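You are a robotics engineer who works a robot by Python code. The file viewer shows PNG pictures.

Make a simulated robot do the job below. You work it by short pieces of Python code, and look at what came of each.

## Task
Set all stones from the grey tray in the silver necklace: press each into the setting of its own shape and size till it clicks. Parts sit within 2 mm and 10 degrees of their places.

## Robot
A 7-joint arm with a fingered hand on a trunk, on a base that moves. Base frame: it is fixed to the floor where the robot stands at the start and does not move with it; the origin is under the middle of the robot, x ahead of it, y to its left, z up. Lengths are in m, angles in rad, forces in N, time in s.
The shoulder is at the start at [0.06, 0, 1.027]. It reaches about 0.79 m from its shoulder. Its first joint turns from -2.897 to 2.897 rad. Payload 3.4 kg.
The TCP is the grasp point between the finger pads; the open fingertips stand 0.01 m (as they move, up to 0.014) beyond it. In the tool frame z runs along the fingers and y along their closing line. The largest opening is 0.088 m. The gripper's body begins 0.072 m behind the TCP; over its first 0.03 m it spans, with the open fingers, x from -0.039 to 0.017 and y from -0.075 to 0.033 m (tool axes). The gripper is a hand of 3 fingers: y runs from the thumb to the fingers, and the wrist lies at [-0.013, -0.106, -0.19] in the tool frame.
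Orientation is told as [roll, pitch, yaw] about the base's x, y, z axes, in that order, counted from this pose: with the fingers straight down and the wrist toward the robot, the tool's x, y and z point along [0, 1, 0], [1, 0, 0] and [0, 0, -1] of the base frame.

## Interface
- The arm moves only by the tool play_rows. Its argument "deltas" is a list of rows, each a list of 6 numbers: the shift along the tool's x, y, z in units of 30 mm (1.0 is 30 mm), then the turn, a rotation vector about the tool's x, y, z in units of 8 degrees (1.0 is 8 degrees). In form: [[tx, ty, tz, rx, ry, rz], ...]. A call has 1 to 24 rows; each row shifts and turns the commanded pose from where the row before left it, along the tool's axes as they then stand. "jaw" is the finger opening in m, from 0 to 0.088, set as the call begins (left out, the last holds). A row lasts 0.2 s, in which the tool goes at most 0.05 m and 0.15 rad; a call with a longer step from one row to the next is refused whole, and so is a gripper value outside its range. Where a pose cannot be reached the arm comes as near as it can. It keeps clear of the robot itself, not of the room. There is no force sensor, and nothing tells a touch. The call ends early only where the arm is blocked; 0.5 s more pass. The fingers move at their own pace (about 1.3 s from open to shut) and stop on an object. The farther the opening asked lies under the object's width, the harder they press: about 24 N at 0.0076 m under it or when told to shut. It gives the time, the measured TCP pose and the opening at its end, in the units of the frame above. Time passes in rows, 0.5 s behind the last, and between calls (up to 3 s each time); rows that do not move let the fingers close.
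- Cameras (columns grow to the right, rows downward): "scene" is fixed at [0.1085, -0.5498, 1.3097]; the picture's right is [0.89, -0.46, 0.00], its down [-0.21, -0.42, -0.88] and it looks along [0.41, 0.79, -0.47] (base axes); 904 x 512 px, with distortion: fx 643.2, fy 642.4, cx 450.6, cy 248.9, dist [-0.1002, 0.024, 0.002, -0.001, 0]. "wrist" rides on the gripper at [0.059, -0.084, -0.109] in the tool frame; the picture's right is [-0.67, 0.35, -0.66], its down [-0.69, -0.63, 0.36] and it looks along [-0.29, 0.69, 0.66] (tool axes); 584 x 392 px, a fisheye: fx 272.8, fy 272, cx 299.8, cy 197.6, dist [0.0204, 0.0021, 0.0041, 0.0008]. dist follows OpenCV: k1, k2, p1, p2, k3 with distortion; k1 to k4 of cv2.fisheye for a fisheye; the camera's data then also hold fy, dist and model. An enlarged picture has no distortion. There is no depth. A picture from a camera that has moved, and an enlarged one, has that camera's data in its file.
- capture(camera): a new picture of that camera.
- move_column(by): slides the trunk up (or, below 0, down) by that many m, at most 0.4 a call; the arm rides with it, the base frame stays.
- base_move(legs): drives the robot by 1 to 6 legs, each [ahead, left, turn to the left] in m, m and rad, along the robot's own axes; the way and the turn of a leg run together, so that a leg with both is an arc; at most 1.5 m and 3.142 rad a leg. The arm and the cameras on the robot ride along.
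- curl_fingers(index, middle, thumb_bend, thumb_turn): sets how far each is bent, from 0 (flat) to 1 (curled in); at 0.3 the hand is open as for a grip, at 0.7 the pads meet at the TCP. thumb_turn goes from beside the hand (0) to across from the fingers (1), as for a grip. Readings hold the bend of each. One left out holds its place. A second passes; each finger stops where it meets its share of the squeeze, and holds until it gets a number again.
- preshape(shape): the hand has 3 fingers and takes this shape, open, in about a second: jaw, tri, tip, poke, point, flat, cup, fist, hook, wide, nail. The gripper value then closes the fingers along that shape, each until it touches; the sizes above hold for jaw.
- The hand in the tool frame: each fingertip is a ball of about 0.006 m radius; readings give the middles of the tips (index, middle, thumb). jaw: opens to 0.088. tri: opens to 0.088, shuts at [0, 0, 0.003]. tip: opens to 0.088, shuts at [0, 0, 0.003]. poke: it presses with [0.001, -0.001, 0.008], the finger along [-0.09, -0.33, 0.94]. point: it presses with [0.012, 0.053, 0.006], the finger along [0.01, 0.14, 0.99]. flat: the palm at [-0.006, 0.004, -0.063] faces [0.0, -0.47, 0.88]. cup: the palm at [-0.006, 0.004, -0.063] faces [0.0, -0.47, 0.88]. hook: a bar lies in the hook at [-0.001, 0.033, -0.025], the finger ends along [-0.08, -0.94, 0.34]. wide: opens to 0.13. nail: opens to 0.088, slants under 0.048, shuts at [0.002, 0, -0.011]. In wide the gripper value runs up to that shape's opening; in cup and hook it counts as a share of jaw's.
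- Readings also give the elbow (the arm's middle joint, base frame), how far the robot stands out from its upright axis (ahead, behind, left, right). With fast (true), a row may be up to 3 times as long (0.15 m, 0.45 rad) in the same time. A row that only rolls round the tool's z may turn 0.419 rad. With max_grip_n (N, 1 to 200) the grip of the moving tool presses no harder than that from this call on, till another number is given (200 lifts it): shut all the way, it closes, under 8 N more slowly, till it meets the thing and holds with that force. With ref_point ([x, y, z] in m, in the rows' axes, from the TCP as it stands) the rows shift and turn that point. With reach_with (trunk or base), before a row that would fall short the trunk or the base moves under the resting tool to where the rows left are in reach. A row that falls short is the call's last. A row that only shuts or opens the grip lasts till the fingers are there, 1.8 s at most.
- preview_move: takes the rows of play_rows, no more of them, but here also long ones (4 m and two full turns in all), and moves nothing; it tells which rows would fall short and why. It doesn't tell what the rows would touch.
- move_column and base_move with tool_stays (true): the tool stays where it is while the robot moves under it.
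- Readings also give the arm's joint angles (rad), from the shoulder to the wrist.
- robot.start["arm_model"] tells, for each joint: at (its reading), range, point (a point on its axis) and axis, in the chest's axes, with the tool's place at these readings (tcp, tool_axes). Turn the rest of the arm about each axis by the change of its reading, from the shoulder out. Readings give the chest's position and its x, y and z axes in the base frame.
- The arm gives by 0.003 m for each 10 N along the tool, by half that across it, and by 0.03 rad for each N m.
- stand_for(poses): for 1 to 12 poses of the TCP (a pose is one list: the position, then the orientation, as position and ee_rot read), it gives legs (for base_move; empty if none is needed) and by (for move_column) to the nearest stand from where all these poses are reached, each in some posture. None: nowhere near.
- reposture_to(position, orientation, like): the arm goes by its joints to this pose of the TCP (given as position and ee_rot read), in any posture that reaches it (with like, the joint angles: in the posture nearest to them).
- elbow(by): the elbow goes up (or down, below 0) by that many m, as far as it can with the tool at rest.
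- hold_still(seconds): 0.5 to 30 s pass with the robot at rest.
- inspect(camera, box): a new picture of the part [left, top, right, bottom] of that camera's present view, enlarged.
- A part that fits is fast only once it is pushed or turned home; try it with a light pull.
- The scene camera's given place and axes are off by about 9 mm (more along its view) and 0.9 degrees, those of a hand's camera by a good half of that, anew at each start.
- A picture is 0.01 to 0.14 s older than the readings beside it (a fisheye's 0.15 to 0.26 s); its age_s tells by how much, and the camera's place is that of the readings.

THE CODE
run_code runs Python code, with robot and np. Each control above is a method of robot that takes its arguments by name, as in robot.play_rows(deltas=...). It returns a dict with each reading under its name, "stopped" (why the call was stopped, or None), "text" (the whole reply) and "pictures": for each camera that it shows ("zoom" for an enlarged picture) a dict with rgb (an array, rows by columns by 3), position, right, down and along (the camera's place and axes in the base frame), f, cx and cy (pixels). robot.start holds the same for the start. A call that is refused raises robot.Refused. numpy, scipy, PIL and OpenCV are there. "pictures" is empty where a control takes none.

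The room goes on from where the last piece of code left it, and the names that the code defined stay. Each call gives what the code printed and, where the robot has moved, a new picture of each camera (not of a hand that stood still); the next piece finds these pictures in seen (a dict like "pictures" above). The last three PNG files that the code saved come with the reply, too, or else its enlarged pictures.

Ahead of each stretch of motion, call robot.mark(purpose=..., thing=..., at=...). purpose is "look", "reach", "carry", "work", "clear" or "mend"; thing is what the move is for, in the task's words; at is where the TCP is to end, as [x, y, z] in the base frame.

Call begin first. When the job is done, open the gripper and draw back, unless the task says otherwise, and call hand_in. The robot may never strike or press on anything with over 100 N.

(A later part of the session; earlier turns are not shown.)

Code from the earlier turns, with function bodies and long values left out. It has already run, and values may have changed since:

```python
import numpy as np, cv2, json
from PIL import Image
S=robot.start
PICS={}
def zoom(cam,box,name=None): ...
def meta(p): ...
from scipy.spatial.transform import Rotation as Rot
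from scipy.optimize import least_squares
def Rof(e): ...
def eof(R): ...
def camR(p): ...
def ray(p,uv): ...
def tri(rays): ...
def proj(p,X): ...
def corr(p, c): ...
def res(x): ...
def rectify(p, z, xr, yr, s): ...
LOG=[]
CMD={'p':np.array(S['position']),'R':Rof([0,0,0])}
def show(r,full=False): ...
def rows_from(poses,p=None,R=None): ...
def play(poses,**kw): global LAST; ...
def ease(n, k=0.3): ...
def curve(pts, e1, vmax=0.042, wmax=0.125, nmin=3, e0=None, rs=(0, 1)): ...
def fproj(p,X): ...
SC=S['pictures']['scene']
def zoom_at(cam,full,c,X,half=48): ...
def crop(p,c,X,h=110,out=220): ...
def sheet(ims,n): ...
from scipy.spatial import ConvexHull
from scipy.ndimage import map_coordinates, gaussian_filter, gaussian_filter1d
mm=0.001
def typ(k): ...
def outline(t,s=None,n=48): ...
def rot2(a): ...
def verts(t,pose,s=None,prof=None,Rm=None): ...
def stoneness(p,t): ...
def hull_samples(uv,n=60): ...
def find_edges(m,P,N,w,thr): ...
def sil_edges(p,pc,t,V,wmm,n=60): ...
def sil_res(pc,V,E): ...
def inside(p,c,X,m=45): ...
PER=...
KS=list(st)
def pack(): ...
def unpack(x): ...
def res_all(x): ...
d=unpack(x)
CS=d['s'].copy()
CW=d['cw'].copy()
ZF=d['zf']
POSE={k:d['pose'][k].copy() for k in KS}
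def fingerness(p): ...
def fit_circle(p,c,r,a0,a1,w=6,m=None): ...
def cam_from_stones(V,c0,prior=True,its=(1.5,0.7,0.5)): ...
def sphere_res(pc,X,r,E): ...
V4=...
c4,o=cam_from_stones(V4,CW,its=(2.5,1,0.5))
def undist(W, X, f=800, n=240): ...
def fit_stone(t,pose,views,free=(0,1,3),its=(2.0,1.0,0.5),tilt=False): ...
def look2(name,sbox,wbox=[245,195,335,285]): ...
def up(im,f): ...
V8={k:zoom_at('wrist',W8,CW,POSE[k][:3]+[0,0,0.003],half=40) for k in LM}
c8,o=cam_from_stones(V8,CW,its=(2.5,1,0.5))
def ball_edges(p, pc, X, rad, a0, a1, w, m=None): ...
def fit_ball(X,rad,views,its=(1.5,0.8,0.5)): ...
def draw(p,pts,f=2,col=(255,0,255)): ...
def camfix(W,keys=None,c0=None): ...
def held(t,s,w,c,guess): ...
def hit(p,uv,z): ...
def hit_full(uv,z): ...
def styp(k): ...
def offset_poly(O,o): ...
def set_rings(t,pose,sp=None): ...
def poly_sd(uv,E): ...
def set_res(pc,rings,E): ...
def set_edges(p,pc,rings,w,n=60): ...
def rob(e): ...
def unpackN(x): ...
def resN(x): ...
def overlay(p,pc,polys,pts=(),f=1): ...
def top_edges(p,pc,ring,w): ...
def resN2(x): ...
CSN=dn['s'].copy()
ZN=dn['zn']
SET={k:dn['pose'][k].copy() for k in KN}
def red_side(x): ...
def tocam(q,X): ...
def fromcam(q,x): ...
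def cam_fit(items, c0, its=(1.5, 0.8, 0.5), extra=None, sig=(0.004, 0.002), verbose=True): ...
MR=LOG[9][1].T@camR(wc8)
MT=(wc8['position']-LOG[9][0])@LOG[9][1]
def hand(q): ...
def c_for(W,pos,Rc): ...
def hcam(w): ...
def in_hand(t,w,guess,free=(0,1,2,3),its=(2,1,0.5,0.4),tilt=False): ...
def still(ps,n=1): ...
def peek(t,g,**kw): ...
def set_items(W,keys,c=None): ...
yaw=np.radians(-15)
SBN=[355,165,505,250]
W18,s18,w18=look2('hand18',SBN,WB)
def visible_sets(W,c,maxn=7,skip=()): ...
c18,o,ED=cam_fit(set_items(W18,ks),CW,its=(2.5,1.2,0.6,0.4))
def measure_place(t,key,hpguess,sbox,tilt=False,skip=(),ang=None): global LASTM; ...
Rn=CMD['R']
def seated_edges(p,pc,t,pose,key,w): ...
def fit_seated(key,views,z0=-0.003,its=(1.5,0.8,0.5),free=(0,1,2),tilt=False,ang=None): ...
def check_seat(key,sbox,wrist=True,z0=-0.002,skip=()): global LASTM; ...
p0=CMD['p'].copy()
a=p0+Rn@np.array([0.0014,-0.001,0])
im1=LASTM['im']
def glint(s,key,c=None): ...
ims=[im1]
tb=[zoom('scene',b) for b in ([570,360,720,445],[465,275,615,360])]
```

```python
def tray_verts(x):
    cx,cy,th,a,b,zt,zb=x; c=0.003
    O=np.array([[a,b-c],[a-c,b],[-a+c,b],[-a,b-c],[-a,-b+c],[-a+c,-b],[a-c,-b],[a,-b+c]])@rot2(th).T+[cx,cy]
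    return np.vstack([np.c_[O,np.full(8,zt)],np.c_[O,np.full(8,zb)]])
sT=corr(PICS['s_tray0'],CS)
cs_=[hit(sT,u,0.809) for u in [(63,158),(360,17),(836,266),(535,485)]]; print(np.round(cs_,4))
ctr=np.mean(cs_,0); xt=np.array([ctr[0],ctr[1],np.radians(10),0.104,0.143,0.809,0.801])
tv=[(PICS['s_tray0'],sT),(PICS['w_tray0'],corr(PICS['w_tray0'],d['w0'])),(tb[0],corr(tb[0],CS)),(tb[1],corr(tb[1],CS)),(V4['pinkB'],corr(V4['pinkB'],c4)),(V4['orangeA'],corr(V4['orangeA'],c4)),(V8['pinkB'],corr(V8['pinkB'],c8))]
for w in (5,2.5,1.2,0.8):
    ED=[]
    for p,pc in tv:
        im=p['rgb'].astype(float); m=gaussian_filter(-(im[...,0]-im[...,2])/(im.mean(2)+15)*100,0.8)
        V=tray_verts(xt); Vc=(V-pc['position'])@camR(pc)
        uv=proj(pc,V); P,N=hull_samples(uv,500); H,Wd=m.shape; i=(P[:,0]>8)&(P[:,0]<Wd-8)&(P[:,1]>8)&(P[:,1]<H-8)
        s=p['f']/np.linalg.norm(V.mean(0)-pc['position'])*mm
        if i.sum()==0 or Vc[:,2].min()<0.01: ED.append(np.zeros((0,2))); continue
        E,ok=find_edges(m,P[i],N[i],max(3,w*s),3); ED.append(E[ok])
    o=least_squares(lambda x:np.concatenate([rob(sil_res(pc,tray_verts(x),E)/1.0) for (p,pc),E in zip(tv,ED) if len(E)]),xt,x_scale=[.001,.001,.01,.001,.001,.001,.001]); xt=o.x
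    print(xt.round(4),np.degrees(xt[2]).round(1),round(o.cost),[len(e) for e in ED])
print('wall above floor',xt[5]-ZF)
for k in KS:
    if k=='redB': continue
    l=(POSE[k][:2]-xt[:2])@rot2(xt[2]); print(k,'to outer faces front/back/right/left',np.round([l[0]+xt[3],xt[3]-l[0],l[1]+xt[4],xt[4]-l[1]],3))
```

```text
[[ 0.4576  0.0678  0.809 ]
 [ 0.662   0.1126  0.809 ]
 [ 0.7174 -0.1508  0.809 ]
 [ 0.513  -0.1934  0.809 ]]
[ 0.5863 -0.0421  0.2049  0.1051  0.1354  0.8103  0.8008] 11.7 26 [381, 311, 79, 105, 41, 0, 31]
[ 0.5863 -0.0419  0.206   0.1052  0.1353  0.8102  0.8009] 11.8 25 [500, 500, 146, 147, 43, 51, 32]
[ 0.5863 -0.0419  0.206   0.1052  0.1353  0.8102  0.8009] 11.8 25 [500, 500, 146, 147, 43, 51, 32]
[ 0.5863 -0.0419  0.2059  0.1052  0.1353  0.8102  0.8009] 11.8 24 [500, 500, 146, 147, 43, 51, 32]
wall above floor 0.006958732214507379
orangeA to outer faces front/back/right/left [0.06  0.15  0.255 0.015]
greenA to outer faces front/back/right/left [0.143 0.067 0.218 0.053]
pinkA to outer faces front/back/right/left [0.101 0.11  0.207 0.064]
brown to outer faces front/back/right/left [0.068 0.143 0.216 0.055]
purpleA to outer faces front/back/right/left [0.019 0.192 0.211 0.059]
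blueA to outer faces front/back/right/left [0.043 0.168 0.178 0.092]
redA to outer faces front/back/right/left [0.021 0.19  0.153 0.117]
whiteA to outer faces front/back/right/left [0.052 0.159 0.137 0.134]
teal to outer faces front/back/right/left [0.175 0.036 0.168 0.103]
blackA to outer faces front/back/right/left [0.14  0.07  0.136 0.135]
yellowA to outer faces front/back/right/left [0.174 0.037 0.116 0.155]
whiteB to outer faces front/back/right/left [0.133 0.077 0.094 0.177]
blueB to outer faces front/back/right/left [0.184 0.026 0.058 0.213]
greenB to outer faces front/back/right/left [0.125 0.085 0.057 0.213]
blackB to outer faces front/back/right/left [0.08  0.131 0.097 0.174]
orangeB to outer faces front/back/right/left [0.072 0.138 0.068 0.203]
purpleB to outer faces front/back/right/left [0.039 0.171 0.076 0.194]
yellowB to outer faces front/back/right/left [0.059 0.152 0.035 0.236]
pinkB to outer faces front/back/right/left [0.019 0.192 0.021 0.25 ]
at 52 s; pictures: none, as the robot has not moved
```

```python
AM=S['arm_model']; QAT=np.array(AM['at']); QR=np.array(AM['range']); PT=np.array(AM['point']); AX=np.array(AM['axis']); AX/=np.linalg.norm(AX,axis=1)[:,None]
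CH=np.array([-0.0005,0.001,1.0262]); TCP0=np.array(AM['tcp']); RT0=np.array(AM['tool_axes']).T
def rodr(a,t):
    K=np.array([[0,-a[2],a[1]],[a[2],0,-a[0]],[-a[1],a[0],0]]); return np.eye(3)+np.sin(t)*K+(1-np.cos(t))*K@K
def fk(q,full=False):
    R=np.eye(3); t=np.zeros(3); P=[];A=[]
    for i in range(7):
        P.append(R@PT[i]+t); A.append(R@AX[i])
        Ri=rodr(AX[i],q[i]-QAT[i]); t=t+R@(PT[i]-Ri@PT[i]); R=R@Ri
    p=R@TCP0+t; P=np.array(P);A=np.array(A)
    J=np.vstack([np.cross(A,p-P).T,A.T])
    return (p+CH,R@RT0,J,P+CH) if full else (p+CH,R@RT0,J)
def ik(q,p,R,n=6,qpref=None,gain=0.0):
    q=q.copy()
    for i in range(n):
        p1,R1,J=fk(q); e=np.r_[p-p1,Rot.from_matrix(R@R1.T).as_rotvec()]; Wm=np.r_[1,1,1,.3,.3,.3]
        Jw=J*Wm[:,None]; Jp=Jw.T@np.linalg.inv(Jw@Jw.T+1e-6*np.eye(6)); q+=Jp@(e*Wm)
        if qpref is not None and i==0: q+=(np.eye(7)-Jp@Jw)@(qpref-q)*gain
    return q
for L in LOG[:1]+LOG[12:14]+LOG[-9:-6]:
    p,R,J=fk(np.array(L[2]['joint angles'])); print(L[2]['time_s'],L[2]['joint angles'],((p-L[0])*1000).round(1),(eof(R)-eof(L[1])).round(3))
def slip(q0,poses,qend=None,dt=0.2):
    qs=[ik(q0,*poses[0])]
    for i,(p,R) in enumerate(poses[1:]):
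        qs.append(ik(qs[-1],p,R,qpref=qend,gain=1/(len(poses)-1-i)))
    qs=np.array(qs); Sl=np.zeros(3)
    for a,b in zip(qs[:-1],qs[1:]):
        qd=(b-a)/dt; qm=(a+b)/2; h=1e-3
        p,R,J=fk(qm); Jd=(fk(qm+qd*h)[2]-fk(qm-qd*h)[2])/(2*h)
        Sl+=-R.T@(Jd@qd)[:3]*dt
    return Sl,qs
def with_cmd(p,R,fn):
    old=dict(CMD); CMD['p'],CMD['R']=p,R
    try: return fn()
    finally: CMD.update(old)
i1=[i for i,L in enumerate(LOG) if L[2]['time_s']==27.5][0]; i2=[i for i,L in enumerate(LOG) if L[2]['time_s']==42.8][0]
a,b=LOG[i1-1],LOG[i1]; ps=with_cmd(a[0],a[1],lambda:curve([a[0]+[0,0.01,0.06],b[0]+[0,-0.02,0.06],b[0]],eof(b[1]),vmax=0.045))
Sl,qs=slip(np.array(a[2]['joint angles']),[(a[0],a[1])]+ps,np.array(b[2]['joint angles'])); print('carry1',Sl.round(3),qs[-1].round(2))
Sl,qs=slip(np.array(a[2]['joint angles']),[(a[0],a[1])]+ps); print('  min norm',Sl.round(3),qs[-1].round(2))
a,b=LOG[i2-1],LOG[i2]; ps=with_cmd(a[0],a[1],lambda:curve([a[0]+[0,0,0.055],a[0]*0.75+b[0]*0.25+[0,0,0.045],b[0]+[0,0,0.028],b[0]],eof(b[1]),vmax=0.02,rs=(0.2,0.9)))
Sl,qs=slip(np.array(a[2]['joint angles']),[(a[0],a[1])]+ps,np.array(b[2]['joint angles'])); print('carry2',Sl.round(3),qs[-1].round(2))
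Sl,qs=slip(np.array(a[2]['joint angles']),[(a[0],a[1])]+ps); print('  min norm',Sl.round(3),qs[-1].round(2))
```

```text
4.0 [-0.162, 0.552, -0.171, 1.813, -0.789, 0.274, 1.19] [ 2.2 -0.9  0.5] [-0.    -0.003  0.   ]
23.7 [-0.339, 0.648, -0.335, 1.796, -0.768, 0.305, 1.419] [ 2.6  0.1 -0.4] [0.003 0.001 0.003]
27.5 [-0.895, 1.004, -0.103, 1.031, -0.625, 1.11, 1.738] [ 2.1 -1.6  0.8] [0.001 0.003 0.002]
37.5 [-0.321, 1.025, 0.255, 1.148, -0.66, 0.398, 0.571] [ 1.6 -2.  -0.3] [-0.003  0.001 -0.   ]
42.8 [-0.859, 0.874, -0.07, 1.286, -0.74, 0.803, 1.564] [ 2.1 -0.9  0.2] [-0.001  0.003 -0.001]
44.1 [-0.86, 0.873, -0.075, 1.302, -0.745, 0.792, 1.573] [ 1.9 -1.9 -0.4] [-0.004  0.003 -0.002]
carry1 [ 0.149  0.165 -0.03 ] [-0.9   1.01 -0.1   1.03 -0.63  1.11  1.75]
  min norm [ 0.148  0.167 -0.03 ] [-0.91  1.01 -0.12  1.03 -0.62  1.11  1.74]
carry2 [ 0.057 -0.029  0.077] [-0.87  0.87 -0.07  1.3  -0.75  0.8   1.57]
  min norm [ 0.057 -0.03   0.083] [-0.9   0.87 -0.12  1.3  -0.7   0.78  1.55]
at 52 s; pictures: none, as the robot has not moved
```

```python
import glob
fs=sorted(glob.glob('*_zoom.png')); print(len(fs),fs[-3:])
sref=LASTM['s']; out=[]
for fn in fs[-90:]:
    im=np.array(Image.open(fn).convert('RGB'))
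    if im.shape[1]==904:
        q=dict(sref); q['rgb']=im; print(fn,glint(q,'redR')); out.append(up(im[285:345,380:450],4))
Image.fromarray(sheet(out,5)).save('a.png')
```

```text
0 []
Traceback (most recent call last):
  File "code56", line 9, in <module>
    Image.fromarray(sheet(out,5)).save('a.png')
                    ~~~~~^^^^^^^
  File "code9", line 26, in sheet
    return np.vstack([np.hstack(ims[i:i+n]) for i in range(0,len(ims),n)])
           ~~~~~~~~~^^^^^^^^^^^^^^^^^^^^^^^^^^^^^^^^^^^^^^^^^^^^^^^^^^^^^^
ValueError: need at least one array to concatenate
at 52 s; pictures: none, as the robot has not moved
```

```python
qnow=np.array(LAST['joint angles'])
def track(q,p0,y0,p1,y1,n=None):
    n=n or int(max(4,np.linalg.norm(p1-p0)/0.02,abs(y1-y0)/0.08)); qs=[]
    for s in np.linspace(0,1,n+1)[1:]:
        q=ik(q,p0+(p1-p0)*s,Rof([0,0,y0+(y1-y0)*s]),n=4); qs.append(q)
    return np.array(qs)
for nm,p in (('tray mid',[0.58,-0.04,0.803]),('tray far',[0.68,-0.10,0.803]),('tray near',[0.49,0.02,0.803]),('pinkB',[0.525,-0.172,0.803]),('neck R',[0.48,0.32,0.828]),('neck mid',[0.40,0.41,0.828]),('neck L',[0.47,0.53,0.828])):
    p=np.array(p); q0=track(qnow,CMD['p'],yaw,p,0.0)[-1]; print(nm)
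    for sg in (-1,1):
        q=q0
        for y in range(0,151,30):
            if y: q=track(q,p,sg*np.radians(y-30),p,sg*np.radians(y))[-1]
            e=np.linalg.norm(fk(q)[0]-p); mg=np.minimum(q-QR[:,0],QR[:,1]-q)
            if y or sg<0: print('   ',sg*y,q.round(2),'margin',mg.min().round(2),'err',round(e,4),'elbow z',fk(q,True)[3][3,2].round(2))
```

```text
tray mid
    0 [ 0.42  0.71  0.35  1.76 -1.01  0.11  0.76] margin 0.81 err 0.0 elbow z 1.2
    -30 [-0.2   0.71 -0.24  1.74 -0.87  0.24  1.38] margin 0.83 err 0.0 elbow z 1.2
    -60 [-0.31  0.82 -0.29  1.54 -0.67  0.65  1.7 ] margin 1.03 err 0.0 elbow z 1.18
    -90 [-0.3   1.01 -0.29  1.19 -0.45  1.1   1.94] margin 0.91 err 0.0 elbow z 1.14
    -120 [-0.19  1.31 -0.28  0.61 -0.25  1.61  2.2 ] margin 0.39 err 0.0 elbow z 1.06
    -150 [-0.25  2.24  0.51 -1.3  -1.11  2.77  2.5 ] margin -1.33 err 0.2447 elbow z 0.84
    30 [ 0.99  1.16  1.09  1.6  -0.97  0.48 -0.23] margin 0.9 err 0.0 elbow z 1.12
    60 [ 0.96  1.46  1.33  1.29 -0.86  0.95 -0.98] margin 0.6 err 0.0 elbow z 1.05
    90 [ 0.7   1.56  1.41  0.79 -0.81  1.43 -1.56] margin 0.49 err 0.0 elbow z 1.02
    120 [ 0.1   1.63  1.39 -0.21 -0.89  1.97 -2.32] margin -0.24 err 0.0306 elbow z 1.01
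    150 [ -0.13   5.3    4.3  -10.46   8.12   4.41  -4.92] margin -10.49 err 0.7956 elbow z 1.16
tray far
    0 [ 0.53  1.14  0.59  1.06 -0.68  0.45  0.11] margin 0.92 err 0.0 elbow z 1.11
    -30 [ 0.17  1.05  0.11  1.08 -0.71  0.5   0.92] margin 1.01 err 0.0 elbow z 1.13
    -60 [ 0.01  1.23 -0.05  0.75 -0.64  0.92  1.36] margin 0.71 err 0.0 elbow z 1.08
    -90 [ 0.06  1.9  -0.22 -0.52 -0.37  1.75  1.52] margin -0.55 err 0.0747 elbow z 0.91
    -120 [ 84.9    9.91  22.63  15.87 -42.11  10.61 -20.18] margin -82.04 err 0.7081 elbow z 0.78
    -150 [133.43  22.2  -14.27  32.6  -97.52  -5.62   3.92] margin -130.57 err 1.1278 elbow z 0.77
    30 [ 0.62  1.43  1.02  0.7  -0.61  0.82 -0.76] margin 0.63 err 0.0 elbow z 1.05
    60 [-26.19  14.15   0.48  58.96  -0.81  -3.2  -25.92] margin -56.39 err 0.6643 elbow z 0.99
    90 [-34.16  48.97 -28.01 107.41 -28.01  -1.46 -74.17] margin -104.85 err 0.1007 elbow z 1.07
    120 [-20.65  18.34 -79.6  156.93 -90.71 -10.64 -87.85] margin -154.36 err 0.8425 elbow z 1.25
    150 [-151.85 -112.58   76.63  -19.58   13.2   -62.07 -261.28] margin -258.28 err 0.9584 elbow z 1.25
tray near
    0 [-0.93  0.73 -0.98  2.19 -1.1  -0.46  1.49] margin 0.38 err 0.0 elbow z 1.21
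    -30 [-0.77  0.57 -0.63  2.13 -1.11  0.15  1.89] margin 0.43 err 0.0 elbow z 1.23
    -60 [-0.66  0.63 -0.43  1.94 -0.72  0.6   1.97] margin 0.63 err 0.0 elbow z 1.22
    -90 [-0.6   0.77 -0.39  1.66 -0.42  0.99  2.14] margin 0.87 err 0.0 elbow z 1.19
    -120 [-0.5   0.93 -0.39  1.37 -0.17  1.33  2.37] margin 0.63 err 0.0 elbow z 1.16
    -150 [-0.38  1.07 -0.39  1.1   0.08  1.61  2.67] margin 0.33 err 0.0 elbow z 1.12
    30 [-0.74  0.8  -0.98  2.09 -1.3  -0.88  1.16] margin 0.48 err 0.0 elbow z 1.19
    60 [-0.57  0.9  -0.94  1.87 -1.54 -1.21  0.91] margin 0.7 err 0.0 elbow z 1.17
    90 [-0.45  1.02 -0.89  1.58 -1.77 -1.48  0.68] margin 0.53 err 0.0 elbow z 1.14
    120 [-0.38  1.14 -0.86  1.28 -1.98 -1.69  0.42] margin 0.32 err 0.0 elbow z 1.11
    150 [-0.38  1.24 -0.85  1.05 -2.19 -1.83  0.12] margin 0.18 err 0.0 elbow z 1.09
pinkB
    0 [-0.04  0.75 -0.62  1.83 -1.5  -0.59  1.4 ] margin 0.74 err 0.0 elbow z 1.2
    -30 [-0.19  0.71 -0.62  1.9  -1.53 -0.18  1.94] margin 0.67 err 0.0 elbow z 1.21
    -60 [-0.67  1.17 -1.18  1.79 -2.03 -0.48  3.31] margin -0.31 err 0.0 elbow z 1.12
    -90 [-0.69  1.47 -1.38  1.54 -2.2  -0.94  4.09] margin -1.08 err 0.0 elbow z 1.05
    -120 [-0.5   1.56 -1.45  1.18 -2.27 -1.39  4.65] margin -1.65 err 0.0 elbow z 1.02
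    -150 [-0.17  1.58 -1.44  0.67 -2.23 -1.81  5.22] margin -2.21 err 0.0 elbow z 1.02
    30 [ 0.11  0.87 -0.6   1.6  -1.73 -0.97  1.16] margin 0.97 err 0.0 elbow z 1.17
    60 [ 0.22  1.04 -0.57  1.26 -1.94 -1.32  0.97] margin 0.69 err 0.0 elbow z 1.13
    90 [ 0.31  1.26 -0.54  0.79 -2.12 -1.65  0.78] margin 0.36 err 0.0 elbow z 1.08
    120 [-0.2   0.63 -0.74  2.2  -2.4  -1.45 -0.21] margin 0.37 err 0.2945 elbow z 1.22
    150 [ -10.74  -34.23 -100.94  -75.23  -63.33    1.72  117.09] margin -114.09 err 0.8168 elbow z 0.79
neck R
    0 [-0.86  0.68 -0.11  1.65 -0.88  0.49  1.52] margin 0.91 err 0.0 elbow z 1.21
    -30 [-0.94  0.83 -0.14  1.39 -0.69  0.91  1.81] margin 1.09 err 0.0 elbow z 1.18
    -60 [-0.93  1.07 -0.15  0.96 -0.49  1.37  2.05] margin 0.64 err 0.0 elbow z 1.12
    -90 [-0.83  1.41 -0.12  0.32 -0.33  1.87  2.33] margin 0.14 err 0.0146 elbow z 1.03
    -120 [  1.36   0.08  -6.94 -10.98 -11.37   1.07  -8.91] margin -11.02 err 1.0152 elbow z 1.28
    -150 [-13.19  -3.52 -19.47 -16.26  -4.71 -22.99 -33.08] margin -30.08 err 0.6885 elbow z 0.77
    30 [-0.51  0.63  0.17  1.75 -0.92  0.2   0.95] margin 0.82 err 0.0 elbow z 1.22
    60 [ 0.14  0.92  0.91  1.66 -0.87  0.35  0.03] margin 0.91 err 0.0 elbow z 1.17
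    90 [ 0.26  1.3   1.25  1.4  -0.8   0.79 -0.75] margin 0.76 err 0.0 elbow z 1.09
    120 [ 0.07  1.47  1.37  0.97 -0.74  1.27 -1.35] margin 0.59 err 0.0 elbow z 1.05
    150 [-2.13  1.84  0.57 -1.48 -2.05  3.23 -1.97] margin -1.52 err 0.5847 elbow z 0.93
neck mid
    0 [-1.08  0.75 -0.06  1.53 -0.86  0.7   1.67] margin 1.04 err 0.0 elbow z 1.19
    -30 [-1.13  0.94 -0.08  1.19 -0.66  1.13  1.93] margin 0.87 err 0.0 elbow z 1.15
    -60 [-1.09  1.27 -0.09  0.59 -0.47  1.63  2.15] margin 0.37 err 0.0 elbow z 1.07
    -90 [ 3.47 -4.3   3.4  12.79  1.69 -4.95  1.71] margin -10.22 err 0.8325 elbow z 0.95
    -120 [-28.8  -54.3  -19.85 -87.89 -25.38  27.37  51.06] margin -87.93 err 0.7815 elbow z 0.85
    -150 [   3.83  -37.43  -40.83 -116.18  -49.22   63.26   33.87] margin -116.21 err 0.4836 elbow z 1.29
    30 [-0.91  0.65  0.04  1.7  -0.99  0.32  1.28] margin 0.86 err 0.0 elbow z 1.21
    60 [-0.31  0.76  0.63  1.69 -0.91  0.24  0.45] margin 0.87 err 0.0 elbow z 1.2
    90 [ 0.02  1.18  1.15  1.5  -0.85  0.6  -0.44] margin 0.88 err 0.0 elbow z 1.11
    120 [-0.07  1.43  1.34  1.14 -0.77  1.07 -1.1 ] margin 0.63 err 0.0 elbow z 1.06
    150 [-0.46  1.54  1.38  0.46 -0.75  1.61 -1.72] margin 0.39 err 0.0 elbow z 1.03
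neck L
    0 [-9.75  4.06 -1.85 10.93 -0.63 10.63  6.14] margin -8.63 err 0.7525 elbow z 0.86
    -30 [-57.44 -10.88  62.77  49.89  24.71 -29.86 -67.72] margin -64.72 err 0.1099 elbow z 0.96
    -60 [-78.4  -19.49  49.38  55.64  34.83 -31.09 -58.66] margin -75.54 err 1.0398 elbow z 1.25
    -90 [ -29.68  -45.34   59.43  163.34  150.79  -72.73 -185.69] margin -182.69 err 0.3717 elbow z 1.05
    -120 [  15.07  -77.89   59.26  118.79  101.95  -43.86 -102.6 ] margin -116.22 err 0.2316 elbow z 0.8
    -150 [-64.52 -95.72  -0.76 159.77  87.19 -34.01 -88.88] margin -157.2 err 0.869 elbow z 1.08
    30 [-10.41   4.66  -2.6   12.48  -0.84   7.29   0.5 ] margin -9.91 err 0.0 elbow z 0.98
    60 [-10.33   4.66  -2.4   12.47  -0.59   7.24  -0.26] margin -9.9 err 0.0 elbow z 0.99
    90 [ -1.02  15.85  -7.32  -5.63  -2.36   7.69 -10.63] margin -13.79 err 0.8284 elbow z 0.77
    120 [-19.99  20.64 -14.39  38.56 -19.43  -1.72   1.43] margin -36.0 err 0.1125 elbow z 0.98
    150 [ 18.87  28.73 -27.4   34.48 -58.33 -15.13 -13.41] margin -55.47 err 0.8573 elbow z 0.78
at 52 s; pictures: none, as the robot has not moved
```

```python
print('table corners',[hit_full(u,0.801).round(3) for u in [(240,168),(447,127),(863,322),(605,500)]],'counter',hit_full((296,80),0.9).round(2),hit_full((100,112),0.9).round(2))
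def ext(t,al):
    O=outline(t,n=96)@rot2(-al).T; a,b=O[:,0].argmax(),O[:,0].argmin()
    w=O[a,0]-O[b,0]; cy=(O[O[:,0]>O[a,0]-2e-5,1].mean()+O[O[:,0]<O[b,0]+2e-5,1].mean())/2
    return w,rot2(al)@np.array([(O[a,0]+O[b,0])/2,cy])
ALPHA={'teal':[90,270],'purple':[90,270],'brown':[90,270],'orange':[0,90,180,270],'yellow':[0,90,180,270],'black':[0,90,180,270],'pink':list(range(30,360,60)),'white':list(range(0,360,60))}
for t in ALPHA: print(t,[(a,round(ext(t,np.radians(a))[0]*1000,1),(ext(t,np.radians(a))[1]*1000).round(1).tolist()) for a in ALPHA[t][:2]])
def finger_pts(c,psi,yb,h):
    # sample spheres (x,y,z,r) of both fingers; c: pinch centre (x,y), h: ball height (absolute)
    e=np.array([np.cos(psi),np.sin(psi)]); n=np.array([-e[1],e[0]]); P=[]
    for s in np.linspace(0,1,7): P.append([*(c-e*(yb+0.018*s)),h+0.0003+0.0035*s,0.0063+0.0006*s])
    for s in np.linspace(0,1,6): P.append([*(c+e*(yb+0.013*s)),h-0.0003+0.0039*s,0.0058+0.0002*s])
    for l in (-0.004,0.004): P.append([*(c-e*(yb+0.018)+n*l),h+0.0038,0.0064])
    for sg in (-1,1):
        for a in (-0.0025,0.0025):
            for l in (-0.003,0.003): P.append([*(c+e*sg*(yb+a)+n*l),h-0.007,0.001])
    return np.array(P)
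def clear_stone(P,t,pose):
    O=outline(t,n=24)@rot2(pose[3]).T+pose[:2]; dd=np.maximum(poly_sd(O,P[:,:2])[0]+0.0003,0); dz=np.maximum(P[:,2]-(pose[2]+0.0066),0)
    return (np.hypot(dd,dz)-P[:,3]).min()
def clear_wall(P):
    l=(P[:,:2]-xt[:2])@rot2(xt[2]); m=np.minimum(xt[3]-np.abs(l[:,0]),xt[4]-np.abs(l[:,1]))
    dd=np.where(m>0.003,m-0.003,np.where(m<0,-m,0)); return (np.hypot(dd,np.maximum(P[:,2]-xt[5],0))-P[:,3]).min()
def wrap(a): return (a+np.pi)%(2*np.pi)-np.pi
def pick_opts(k):
    t=typ(k); out=[]
    for al in (ALPHA[t] if t in ALPHA else range(0,360,10)):
        al=np.radians(al); psi=wrap(POSE[k][3]*(t in PER)+al)
        if not -2.0<psi<1.6: continue
        w,c=ext(t,al); c=POSE[k][:2]+rot2(POSE[k][3])@c
        P=np.vstack([finger_pts(c,psi,w/2+0.0075,ZF+0.0100),finger_pts(c,psi,w/2+0.0035,ZF+0.0110)])
        out.append(dict(al=al,psi=psi,w=w,c=c,wall=clear_wall(P),cl={j:clear_stone(P,typ(j),POSE[j]) for j in KS if j not in(k,'redB') and np.linalg.norm(POSE[j][:2]-c)<0.07}))
    return out
def place_opts(key):
    t=styp(key); out=[]
    for al in (ALPHA[t] if t in ALPHA else range(0,360,10)):
        al=np.radians(al); psi=wrap(SET[key][3]*(t in PER)+al)
        if not -1.6<psi<2.0: continue
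        w,c=ext(t,al); c=SET[key][:2]+rot2(SET[key][3])@c
        P=np.vstack([finger_pts(c,psi,w/2+0.0065,ZN+0.0082),finger_pts(c,psi,w/2+0.0035,ZN+0.0085)])
        out.append(dict(al=al,psi=psi,w=w,c=c,cl={j:clear_stone(P,styp(j),SET[j]-[0,0,0.0024,0]) for j in SET if j!=key and np.linalg.norm(SET[j][:2]-c)<0.07}))
    return out
PO={k:pick_opts(k) for k in KS if k!='redB'}; LO={k:place_opts(k) for k in SET if k!='redR'}
for k in PO:
    if typ(k) in ALPHA: print(k,[(round(np.degrees(o['psi'])),round(o['w']*1000),'wall %.1f'%(o['wall']*1000) if o['wall']<0.002 else '',[(j,round(v*1000,1)) for j,v in o['cl'].items() if v<0.0015]) for o in PO[k]])
    else: print(k,'free',[round(np.degrees(o['psi'])) for o in PO[k] if o['wall']>0.0015 and min(o['cl'].values())>0.0015])
for k in LO:
    if styp(k) in ALPHA: print(k,[(round(np.degrees(o['psi'])),round(o['w']*1000),[(j,round(v*1000,1)) for j,v in o['cl'].items() if v<0.001]) for o in LO[k]])
    else: print(k,'free',[round(np.degrees(o['psi'])) for o in LO[k] if min(o['cl'].values())>0.001])
```

```text
table corners [array([0.278, 0.806, 0.801]), array([0.802, 0.861, 0.801]), array([ 0.946, -0.171,  0.801]), array([ 0.429, -0.242,  0.801])] counter [0.49 1.12 0.9 ] [0.02 1.05 0.9 ]
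teal [(90, np.float64(17.9), [-0.0, 0.0]), (270, np.float64(17.9), [-0.0, 0.0])]
purple [(90, np.float64(12.9), [-0.0, 0.0]), (270, np.float64(12.9), [-0.0, 0.0])]
brown [(90, np.float64(17.9), [-3.6, 0.0]), (270, np.float64(17.9), [-3.6, 0.0])]
orange [(0, np.float64(19.8), [0.0, 0.0]), (90, np.float64(11.9), [0.0, 0.0])]
yellow [(0, np.float64(15.8), [0.0, 0.0]), (90, np.float64(15.8), [0.0, 0.0])]
black [(0, np.float64(11.8), [0.0, 0.0]), (90, np.float64(11.8), [0.0, 0.0])]
pink [(30, np.float64(15.5), [-0.0, 0.0]), (90, np.float64(15.5), [0.0, 0.0])]
white [(0, np.float64(15.1), [1.9, 0.0]), (60, np.float64(15.1), [-0.9, -1.6])]
orangeA [(35, 20, 'wall -0.5', []), (-55, 12, 'wall -3.0', [])]
greenA free [0, 50, 60, 70, 80, 90, -110, -100, -90, -80, -70, -60, -50, -40, -30, -20, -10]
pinkA [(86, 15, '', []), (-94, 15, '', []), (-34, 15, '', []), (26, 15, '', [('brown', np.float64(1.0))])]
brown [(34, 18, '', [])]
purpleA [(-109, 13, 'wall 0.7', []), (71, 13, 'wall -0.5', [])]
blueA free [0, 10, 20, 30, 90, -90, -80, -70, -20, -10]
redA free [90, -90, -80, -70, -60]
whiteA [(51, 15, '', []), (-69, 15, '', [('blueA', np.float64(1.4))]), (-9, 15, '', [('redA', np.float64(-0.3))])]
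teal [(26, 18, 'wall 1.7', [])]
blackA [(23, 12, '', []), (-67, 12, '', [])]
yellowA [(24, 16, '', []), (-66, 16, '', [])]
whiteB [(48, 15, '', []), (-72, 15, '', []), (-12, 15, '', [])]
blueB free [60, 70, 80, 90, -100, -90, -80, -70, -60, -50, -40]
greenB free [0, 10, 20, 30, 40, 50, 60, 70, -60, -50, -40, -30, -20, -10]
blackB [(11, 12, '', []), (-79, 12, '', [('orangeB', np.float64(-0.5))])]
orangeB [(25, 20, '', []), (-65, 12, '', [])]
purpleB [(-12, 13, '', [('orangeB', np.float64(0.2))])]
yellowB [(61, 16, 'wall 1.5', []), (-29, 16, '', [])]
pinkB [(33, 15, 'wall -2.7', []), (-87, 15, 'wall -2.3', []), (-27, 15, 'wall -2.3', [])]
orangeR [(7, 20, [('yellowR', np.float64(-0.8))]), (97, 12, []), (-83, 12, [('redR', np.float64(1.0))])]
yellowR [(7, 16, [('orangeR', np.float64(0.4))]), (97, 16, []), (-83, 16, [])]
purpleR [(97, 13, []), (-83, 13, [])]
whiteR [(-53, 15, [('purpleR', np.float64(0.1)), ('greenR', np.float64(-0.4))]), (7, 15, []), (67, 15, [])]
greenR free [0, 10, 20, 30, 40, 50, 60, 70, 80, -30, -20, -10]
brown [(97, 18, [('greenR', np.float64(-0.4)), ('greenL', np.float64(0.4))]), (-83, 18, [('greenR', np.float64(0.4)), ('greenL', np.float64(-0.4))])]
greenL free [10, 20, 30, 40, 50, -70, -60, -50, -40, -30, -20, -10]
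whiteL [(-53, 15, []), (7, 15, []), (67, 15, [('greenL', np.float64(-0.4)), ('purpleL', np.float64(0.2))])]
purpleL [(97, 13, []), (-83, 13, [])]
yellowL [(7, 16, [('orangeL', np.float64(0.4))]), (97, 16, []), (-83, 16, [])]
orangeL [(7, 20, [('yellowL', np.float64(-0.8))]), (97, 12, []), (-83, 12, [])]
pinkR [(37, 15, [('purpleR', np.float64(0.8))]), (97, 15, [('yellowR', np.float64(0.4))]), (-83, 15, []), (-23, 15, [('redR', np.float64(0.0)), ('blackR', np.float64(-1.0))])]
blackR [(7, 12, []), (97, 12, []), (-83, 12, [])]
blueR free [40, 50, 70, -30, -20, -10]
teal [(97, 18, [('blueR', np.float64(-1.0)), ('blueL', np.float64(-0.6))]), (-83, 18, [('blueR', np.float64(-0.6)), ('blueL', np.float64(-1.0))])]
blueL free [20, 30, 40, -60, -40, -30, -20]
blackL [(7, 12, []), (97, 12, []), (-83, 12, [])]
pinkL [(37, 15, [('blackL', np.float64(-0.9)), ('redL', np.float64(0.0))]), (97, 15, []), (-83, 15, [('yellowL', np.float64(0.4))]), (-23, 15, [('purpleL', np.float64(0.8))])]
redL free [60, 70, 80, 90, 100, 110, -50, -40, -30, -20, -10]
at 52 s; pictures: none, as the robot has not moved
```

```python
def balls2(s,cs,w,c,gy,arcs):
    sc,wc=corr(s,cs),corr(w,c); hp,hR=hand(wc); out=[]; EE=[]
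    for X,rad,(sa,wa) in ((hp+hR@[0.0029,gy[0],-0.0115],0.0062,arcs[0]),(hp+hR@[0.0029,gy[1],-0.011],0.0057,arcs[1])):
        b,e,E=fit_ball(X,rad,[(s,sc,*a) for a in sa]+[(w,wc,*a) for a in wa],its=(2,1.2,0.6)); out.append(((b-hp)@hR*1000).round(1)); EE+=E[:len(sa)]
    return out,EE
o_,E=balls2(s18,CSN,w18,c18,(-0.0108,0.0083),[([(-90,0)],[(-150,-10)]),([(185,250)],[(20,90),(185,230)])]); print('closed on red',o_)
Image.fromarray(draw(s18,E,4)[900:1400,1300:2100]).save('a.png')
q=corr(SC,CS)
def ray_full(uv):
    u=cv2.undistortPoints(np.array([[uv]],float),np.array([[SC['f'],0,SC['cx']],[0,SC['fy'],SC['cy']],[0,0,1]]),SC['dist'])[0,0]; return camR(q)@np.r_[u,1]
for uv,y in (((297,475),-0.20),((238,297),0.21)):
    dv=ray_full(uv); print('base front',(q['position']+dv*(y-q['position'][1])/dv[1]).round(3))
def wristpos(c,z,psi): return np.r_[c,z]+Rof([0,0,psi])@[-0.013,-0.106,-0.19]
need=[('teal',26),('brown',34),('blueB',-45),('yellowA',24),('yellowB',-29),('pinkB',-87),('purpleA',71),('purpleB',-12),('orangeA',35),('orangeB',25),('greenB',-20),('whiteB',-12),('redA',-70),('blackA',23),('blueA',0)]
needN=[('teal',97),('brown',-83),('orangeL',7),('yellowL',97),('yellowR',97),('purpleL',97),('purpleR',97),('redL',-20),('orangeR',7),('pinkR',37),('greenR',20),('whiteL',7)]
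for dx,dy,dz in [(0,0.1,-0.12),(0.03,0.1,-0.12),(0.03,0.13,-0.12),(0.03,0.13,-0.17),(0.05,0.13,-0.15)]:
    Sx=np.array([0.06+dx,dy,1.0265+dz]); out=[]
    for k,a,P,z in [(k,a,POSE,0.803) for k,a in need]+[(k,a,SET,0.828) for k,a in needN]:
        v=wristpos(P[k][:2],z,np.radians(a))-Sx; dd=np.linalg.norm(v); pit=np.arccos(np.clip((dd*dd+0.3125**2-0.263**2)/(2*dd*0.3125),-1,1))-np.arcsin(v[2]/dd); az=np.arctan2(v[1],v[0])
        q6=np.arccos(np.cos(pit)*0.6*np.cos(az-np.radians(a))+np.sin(pit)*0.8); out.append((k,round(dd,3),round(q6,2)))
    print((dx,dy,dz),'max d',sorted(out,key=lambda o:-o[1])[:3],'q6',sorted(out,key=lambda o:o[2])[:2],sorted(out,key=lambda o:o[2])[-1])
```

```text
closed on red [array([  3.7, -10.4, -11.4]), array([ 4.4,  8.6, -9.5])]
base front [ 0.156 -0.2    0.929]
base front [0.174 0.21  0.844]
(0, 0.1, -0.12) max d [('blueB', np.float64(0.559), np.float64(0.97)), ('yellowA', np.float64(0.551), np.float64(1.04)), ('redL', np.float64(0.542), np.float64(1.31))] q6 [('blueA', np.float64(0.382), np.float64(0.48)), ('pinkR', np.float64(0.402), np.float64(0.51))] ('brown', np.float64(0.53), np.float64(1.88))
(0.03, 0.1, -0.12) max d [('blueB', np.float64(0.53), np.float64(0.84)), ('redL', np.float64(0.525), np.float64(1.28)), ('yellowA', np.float64(0.524), np.float64(0.96))] q6 [('blueA', np.float64(0.355), np.float64(0.46)), ('pinkR', np.float64(0.377), np.float64(0.48))] ('brown', np.float64(0.513), np.float64(1.85))
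(0.03, 0.13, -0.12) max d [('blueB', np.float64(0.539), np.float64(0.85)), ('yellowA', np.float64(0.536), np.float64(1.02)), ('teal', np.float64(0.511), np.float64(0.93))] q6 [('pinkR', np.float64(0.364), np.float64(0.48)), ('blueA', np.float64(0.366), np.float64(0.51))] ('brown', np.float64(0.489), np.float64(1.78))
(0.03, 0.13, -0.17) max d [('blueB', np.float64(0.549), np.float64(0.98)), ('yellowA', np.float64(0.547), np.float64(1.14)), ('teal', np.float64(0.521), np.float64(1.04))] q6 [('pinkR', np.float64(0.382), np.float64(0.63)), ('blueA', np.float64(0.381), np.float64(0.64))] ('brown', np.float64(0.503), np.float64(1.9))
(0.05, 0.13, -0.15) max d [('blueB', np.float64(0.526), np.float64(0.85)), ('yellowA', np.float64(0.524), np.float64(1.04)), ('teal', np.float64(0.498), np.float64(0.96))] q6 [('pinkR', np.float64(0.358), np.float64(0.55)), ('yellowB', np.float64(0.442), np.float64(0.57))] ('brown', np.float64(0.486), np.float64(1.84))
at 52 s; pictures: a.png
```

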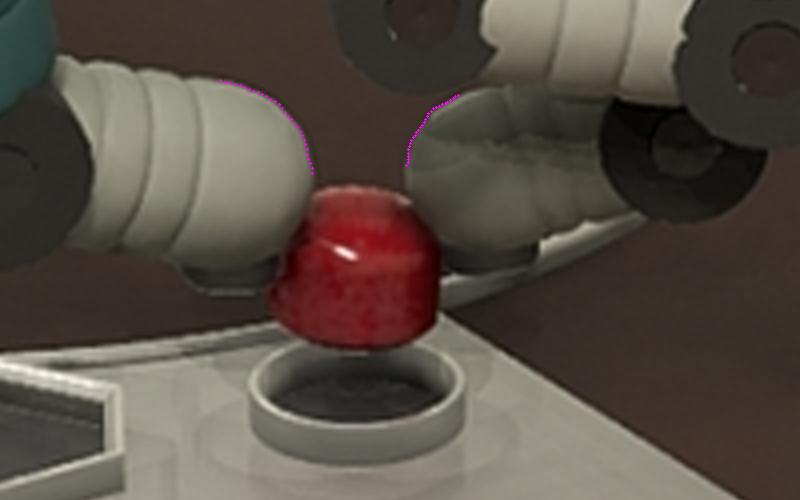

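```python
W0=S['pictures']['wrist']; q0=corr(W0,CW)
def fray(q,uv):
    x,y=(uv[0]-q['cx'])/q['f'],(uv[1]-q['cy'])/q['fy']; td=np.hypot(x,y); k=q['dist']; th=td
    for i in range(8): th=td/(1+k[0]*th**2+k[1]*th**4+k[2]*th**6+k[3]*th**8)
    return camR(q)@np.array([np.sin(th)*x/td,np.sin(th)*y/td,np.cos(th)])
for z in (0.15,0.25,0.35):
    print(z,[(lambda dv:(q0['position']+dv*(z-q0['position'][2])/dv[2])[:2].round(3))(fray(q0,uv)) for uv in [(8,288),(30,281),(70,312),(105,342),(115,362),(105,388)]])
Image.fromarray(up(W0['rgb'][200:392,0:260],4)).save('a.png')
```

```text
0.15 [array([0.147, 0.228]), array([0.22 , 0.186]), array([0.238, 0.015]), array([ 0.234, -0.14 ]), array([ 0.196, -0.207]), array([ 0.096, -0.226])]
0.25 [array([0.162, 0.202]), array([0.228, 0.164]), array([0.244, 0.009]), array([ 0.24 , -0.131]), array([ 0.206, -0.191]), array([ 0.115, -0.209])]
0.35 [array([0.176, 0.176]), array([0.235, 0.142]), array([0.25 , 0.003]), array([ 0.247, -0.122]), array([ 0.216, -0.176]), array([ 0.134, -0.192])]
at 52 s; pictures: a.png
```

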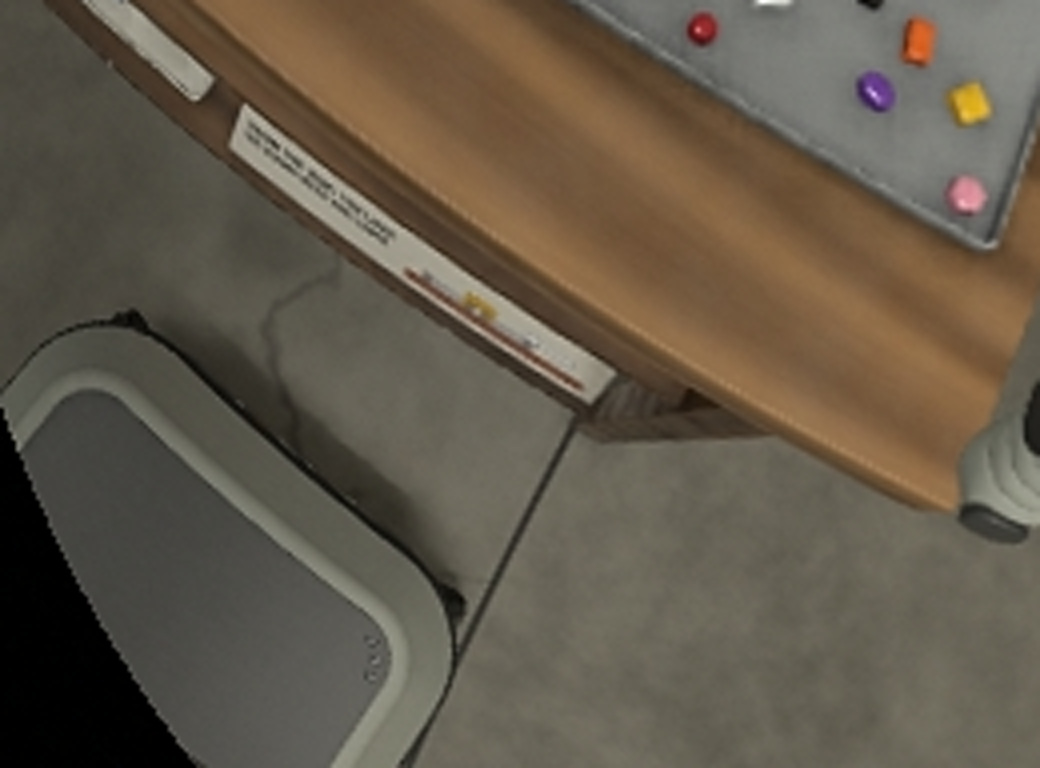

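```python
robot.mark(purpose='reach',thing='orange rectangular stone',at=[0.565,-0.118,0.803])
r=robot.base_move(legs=[[0.035,0.12,0.0]],tool_stays=True); print(r['text'])
r=robot.move_column(by=-0.13,tool_stays=True); print(r['text'])
r=robot.hold_still(seconds=0.5); LAST=r
```

```text
time_s: 55.5
position: [0.5054, 0.3474, 0.8431]
ee_rot: [0.0, -0.002, -0.261]
finger_gap: 0.0
shape: nail
bend: [0.77, 1.0, 0.53, 1.0]
fingertips: [[0.0059, 0.0003, -0.0112], [-0.0068, -0.0014, -0.0493], [0.0015, -0.0059, -0.012]]
joint angles: [-0.871, 0.511, -0.234, 1.901, -0.902, 0.518, 1.702]
elbow: [0.2022, 0.2347, 1.2391]
trunk travel left (down, up): [-0.501, 0.089]
robot x, y, heading: [0.0324, 0.116, -0.001]
stands out: [0.512, 0.268, 0.33, 0.272]
chest position: [0.0347, 0.1205, 1.027]
chest axes: [[1.0, 0.0016, 0.0003], [-0.0016, 1.0, -0.0008], [-0.0003, 0.0008, 1.0]]
time_s: 58.1
position: [0.5051, 0.3481, 0.8437]
ee_rot: [0.0, -0.002, -0.26]
finger_gap: 0.0
shape: nail
bend: [0.77, 1.0, 0.53, 1.0]
fingertips: [[0.0059, 0.0003, -0.0112], [-0.0068, -0.0014, -0.0493], [0.0015, -0.0059, -0.012]]
joint angles: [-0.794, 0.246, -0.143, 1.787, -0.67, 0.812, 1.323]
elbow: [0.1669, 0.1859, 1.1439]
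trunk travel left (down, up): [-0.371, 0.219]
robot x, y, heading: [0.0324, 0.1158, -0.001]
stands out: [0.512, 0.268, 0.33, 0.272]
chest position: [0.0356, 0.1199, 0.898]
chest axes: [[1.0, 0.0016, 0.0004], [-0.0016, 1.0, -0.0009], [-0.0004, 0.0009, 1.0]]
at 59 s; pictures: scene, wrist
```

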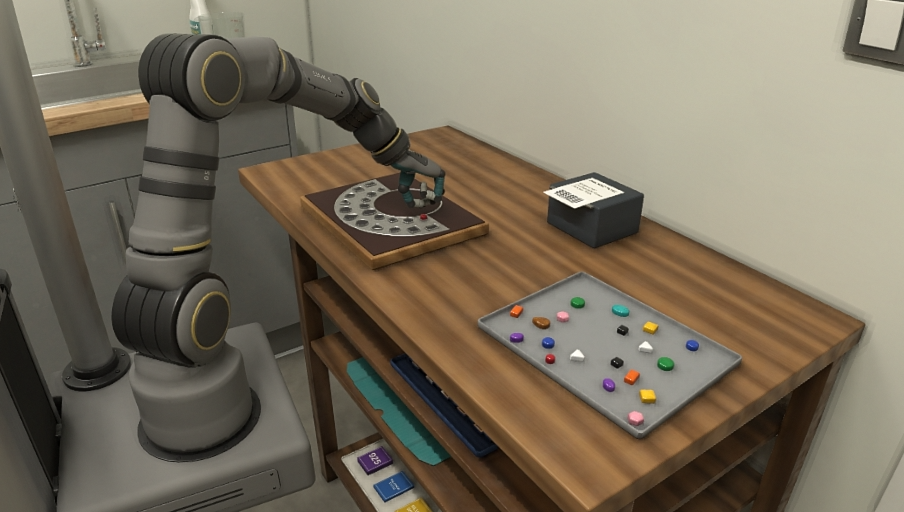

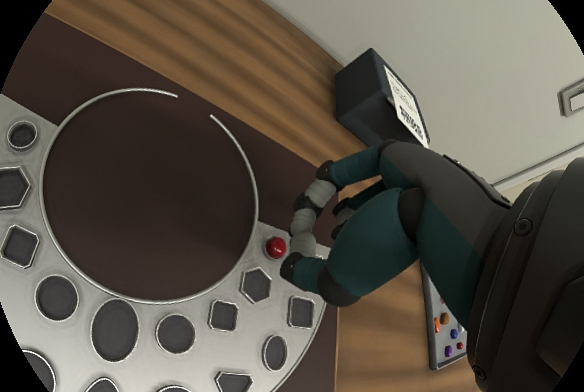

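```python
CH=np.array([0.0352,0.1202,0.8978])
TILT=-0.05
def RR(psi,tilt=TILT): return Rof([0,0,psi])@Rot.from_rotvec([tilt,0,0]).as_matrix()
def psi_of(R): return np.arctan2(-R[0,0],R[1,0])
def tilt_of(R): return -np.arcsin(R[2,1])
G=np.array([0.0038,-0.0009,-0.0004])   # stone's bottom centre in the hand frame
OFF={'tray':np.array([0.0,0.0,0.0]),'neck':np.array([-0.0003,-0.0022,0.0008])}
INTRAY=[k for k in KS if k!='redB']; SEATED={'redR':SET['redR']-[0,0,0.0024,0]}
HMASK=np.array([(264,285),(277,246),(300,240),(302,205),(335,172),(385,138),(584,150),(584,392),(465,392),(440,300),(412,265),(350,312),(290,312)],np.float32)
def free_px(u,v,m=13): return 18<u<566 and 16<v<376 and np.hypot(u-300,v-198)<295 and cv2.pointPolygonTest(HMASK,(float(u),float(v)),True)<-m
def cpred(W,region):
    hp=CMD['p']+OFF[region]; return c_for(W,hp+CMD['R']@MT,CMD['R']@MR)
def fit_cam(items,c0,its=(2.2,1.1,0.6,0.4),sig=(0.006,0.002)):
    # items: (kind,key,picture)
    c=c0.copy(); GE=[]
    for kind,k,p in items:
        GE.append(verts(typ(k),POSE[k]) if kind=='tray' else verts(styp(k),SEATED[k]) if kind=='seat' else set_rings(styp(k),SET[k]))
    for w in its:
        ED=[]
        for (kind,k,p),Gm in zip(items,GE):
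            pc=corr(p,c)
            ED.append(sil_edges(p,pc,typ(k),Gm,w) if kind=='tray' else seated_edges(p,pc,styp(k),SEATED[k],k,w) if kind=='seat' else set_edges(p,pc,Gm,w))
        def f(c):
            r=[(c-c0)[:3]/sig[0],(c-c0)[3:]/sig[1]]
            for (kind,k,p),Gm,(E,s) in zip(items,GE,ED):
                if len(E)>5: r.append(rob((set_res if kind=='set' else sil_res)(corr(p,c),Gm,E)/np.hypot(0.6,0.05*s))*(0.6 if k.startswith(('black','white')) and kind!='set' else 1))
            return np.concatenate(r)
        o=least_squares(f,c,x_scale=0.001); c=o.x
    return c,o,ED
def locate(region,skip=(),nmax=8):
    W=robot.capture(camera='wrist')['pictures']['wrist']; c0=cpred(W,region); q=corr(W,c0); cand=[]
    if region=='tray': L=[('tray',k,POSE[k][:3]+[0,0,0.003]) for k in INTRAY]
    else: L=[('seat',k,SET[k][:3]+[0,0,0.003]) if k in SEATED else ('set',k,SET[k][:3]) for k in SET if not(k in SEATED and k.startswith('white'))]
    for kind,k,X in L:
        if k in skip or (X-q['position'])@q['along']<0.02: continue
        u,v=fproj(q,X)[0]
        if free_px(u,v): cand.append((np.linalg.norm(X-CMD['p']),kind,k,X))
    cand.sort(key=lambda a:a[0]); items=[(kind,k,zoom_at('wrist',W,c0,X,half=40)) for _,kind,k,X in cand[:nmax]]
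    if not items: print('   no landmarks'); c=c0; cost=0; ED=[]; sdv=np.zeros(3)
    else:
        c,o,ED=fit_cam(items,c0); cost=o.cost
    hp,hR=hand(corr(W,c))
    print('   locate',region,[(i[1],len(e[0])) for i,e in zip(items,ED)],'cost',round(cost),'hand-CMD',((hp-CMD['p'])*1000).round(1),'rot',(Rot.from_matrix(hR@CMD['R'].T).as_rotvec()*1000).round(0))
    return dict(W=W,c=c,hp=hp,hR=hR,items=items,ED=ED,n=len(items))
def fit_prior(t,pose,views,sig,its=(2,1,0.5,0.4),tilt=None,edgefn=None):
    pose=np.array(pose,float); sig=np.array(list(sig)+([tilt,tilt] if tilt else [])); x=np.zeros(len(sig))
    def VV(x): return verts(t,pose+x[:4],Rm=Rot.from_rotvec([x[4],x[5],0]).as_matrix() if tilt else None)
    for w in its:
        ED=[sil_edges(p,pc,t,VV(x),w) for p,pc in views]
        def f(x):
            V=VV(x); return np.concatenate([x/sig]+[rob(sil_res(pc,V,E)/np.hypot(0.6,0.05*s)) for (p,pc),(E,s) in zip(views,ED) if len(E)>3])
        o=least_squares(f,x,x_scale=sig); x=o.x
    out=pose+x[:4]
    if t not in PER: out[3]=pose[3]
    return out,x[4:],o,ED,VV(x)
def sbox_at(X,cs):
    u,v=fproj(corr(SC,cs),X)[0]; u=int(np.clip(u,75,829)); v=int(np.clip(v-8,43,469)); return [u-75,v-42,u+75,v+43]
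def hull_poly(pc,V):
    uv=proj(pc,V); return V[ConvexHull(uv).vertices]
def panel(s,sc,w,wc,X,polys_s=(),polys_w=(),Es=(),Ew=()):
    u,v=(proj(sc,X)[0]*3).astype(int); im=overlay(s,sc,polys_s,Es,3)
    im=np.pad(im,((600,600),(600,600),(0,0)))[v+600-260:v+600+160,u+600-300:u+600+300]
    return np.hstack([im,overlay(w,wc,polys_w,Ew)[90:510,40:520]])
def path(pts,psi1,vmax=0.045,wmax=0.135,nmin=3,rs=(0,1),N=None,k=0.3):
    from math import comb
    C=np.array([CMD['p']]+[np.array(q,float) for q in pts]); u=np.linspace(0,1,400); n=len(C)-1
    B=sum(comb(n,i)*(u**i*(1-u)**(n-i))[:,None]*C[i] for i in range(n+1)); L=np.r_[0,np.cumsum(np.linalg.norm(np.diff(B,axis=0),axis=1))]
    e0=np.array([psi_of(CMD['R']),tilt_of(CMD['R'])]); e1=np.array([psi1,TILT])
    for M in ([N] if N else range(nmin,60)):
        s=np.r_[0,ease(M,k)]; P=np.array([np.interp(s*L[-1],L,B[:,j]) for j in range(3)]).T
        E=e0+np.clip((s-rs[0])/(rs[1]-rs[0]),0,1)[:,None]*(e1-e0)
        if np.linalg.norm(np.diff(P,axis=0),axis=1).max()<=vmax and np.abs(np.diff(E[:,0])).max()<=wmax: break
    return [(P[i],RR(*E[i])) for i in range(1,M+1)]
def go(ps,settle=True,**kw):
    r=play(still(ps,4) if settle and len(ps)<=20 else ps,**kw)
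    if settle and len(ps)>20: robot.hold_still(seconds=0.5)
    if r['stopped']: raise RuntimeError('stopped')
    return r
def show(r,full=False):
    print('t',r['time_s'],'gap',r['finger_gap'],'q',r['joint angles'],'STOP '+str(r['stopped']) if r['stopped'] else '',end='')
print(tilt_of(RR(0.3)),psi_of(RR(0.3)),RR(0)[:,1])
Lc=locate('neck')
q=np.array(LAST['joint angles']); print(fk(q)[0]-CMD['p'])
```

```text
-0.049999999999999996 0.3 [0.99875026 0.         0.04997917]
   locate neck [('blackR', 60), ('purpleR', 60), ('blueR', 56), ('teal', 46), ('blueL', 38), ('redL', 57)] cost 37 hand-CMD [-0.5 -2.4  2.6] rot [-0. -4.  3.]
[ 0.00290385 -0.00246934  0.00323629]
at 59 s; pictures: 369_zoom.png, 370_zoom.png, 371_zoom.png
```

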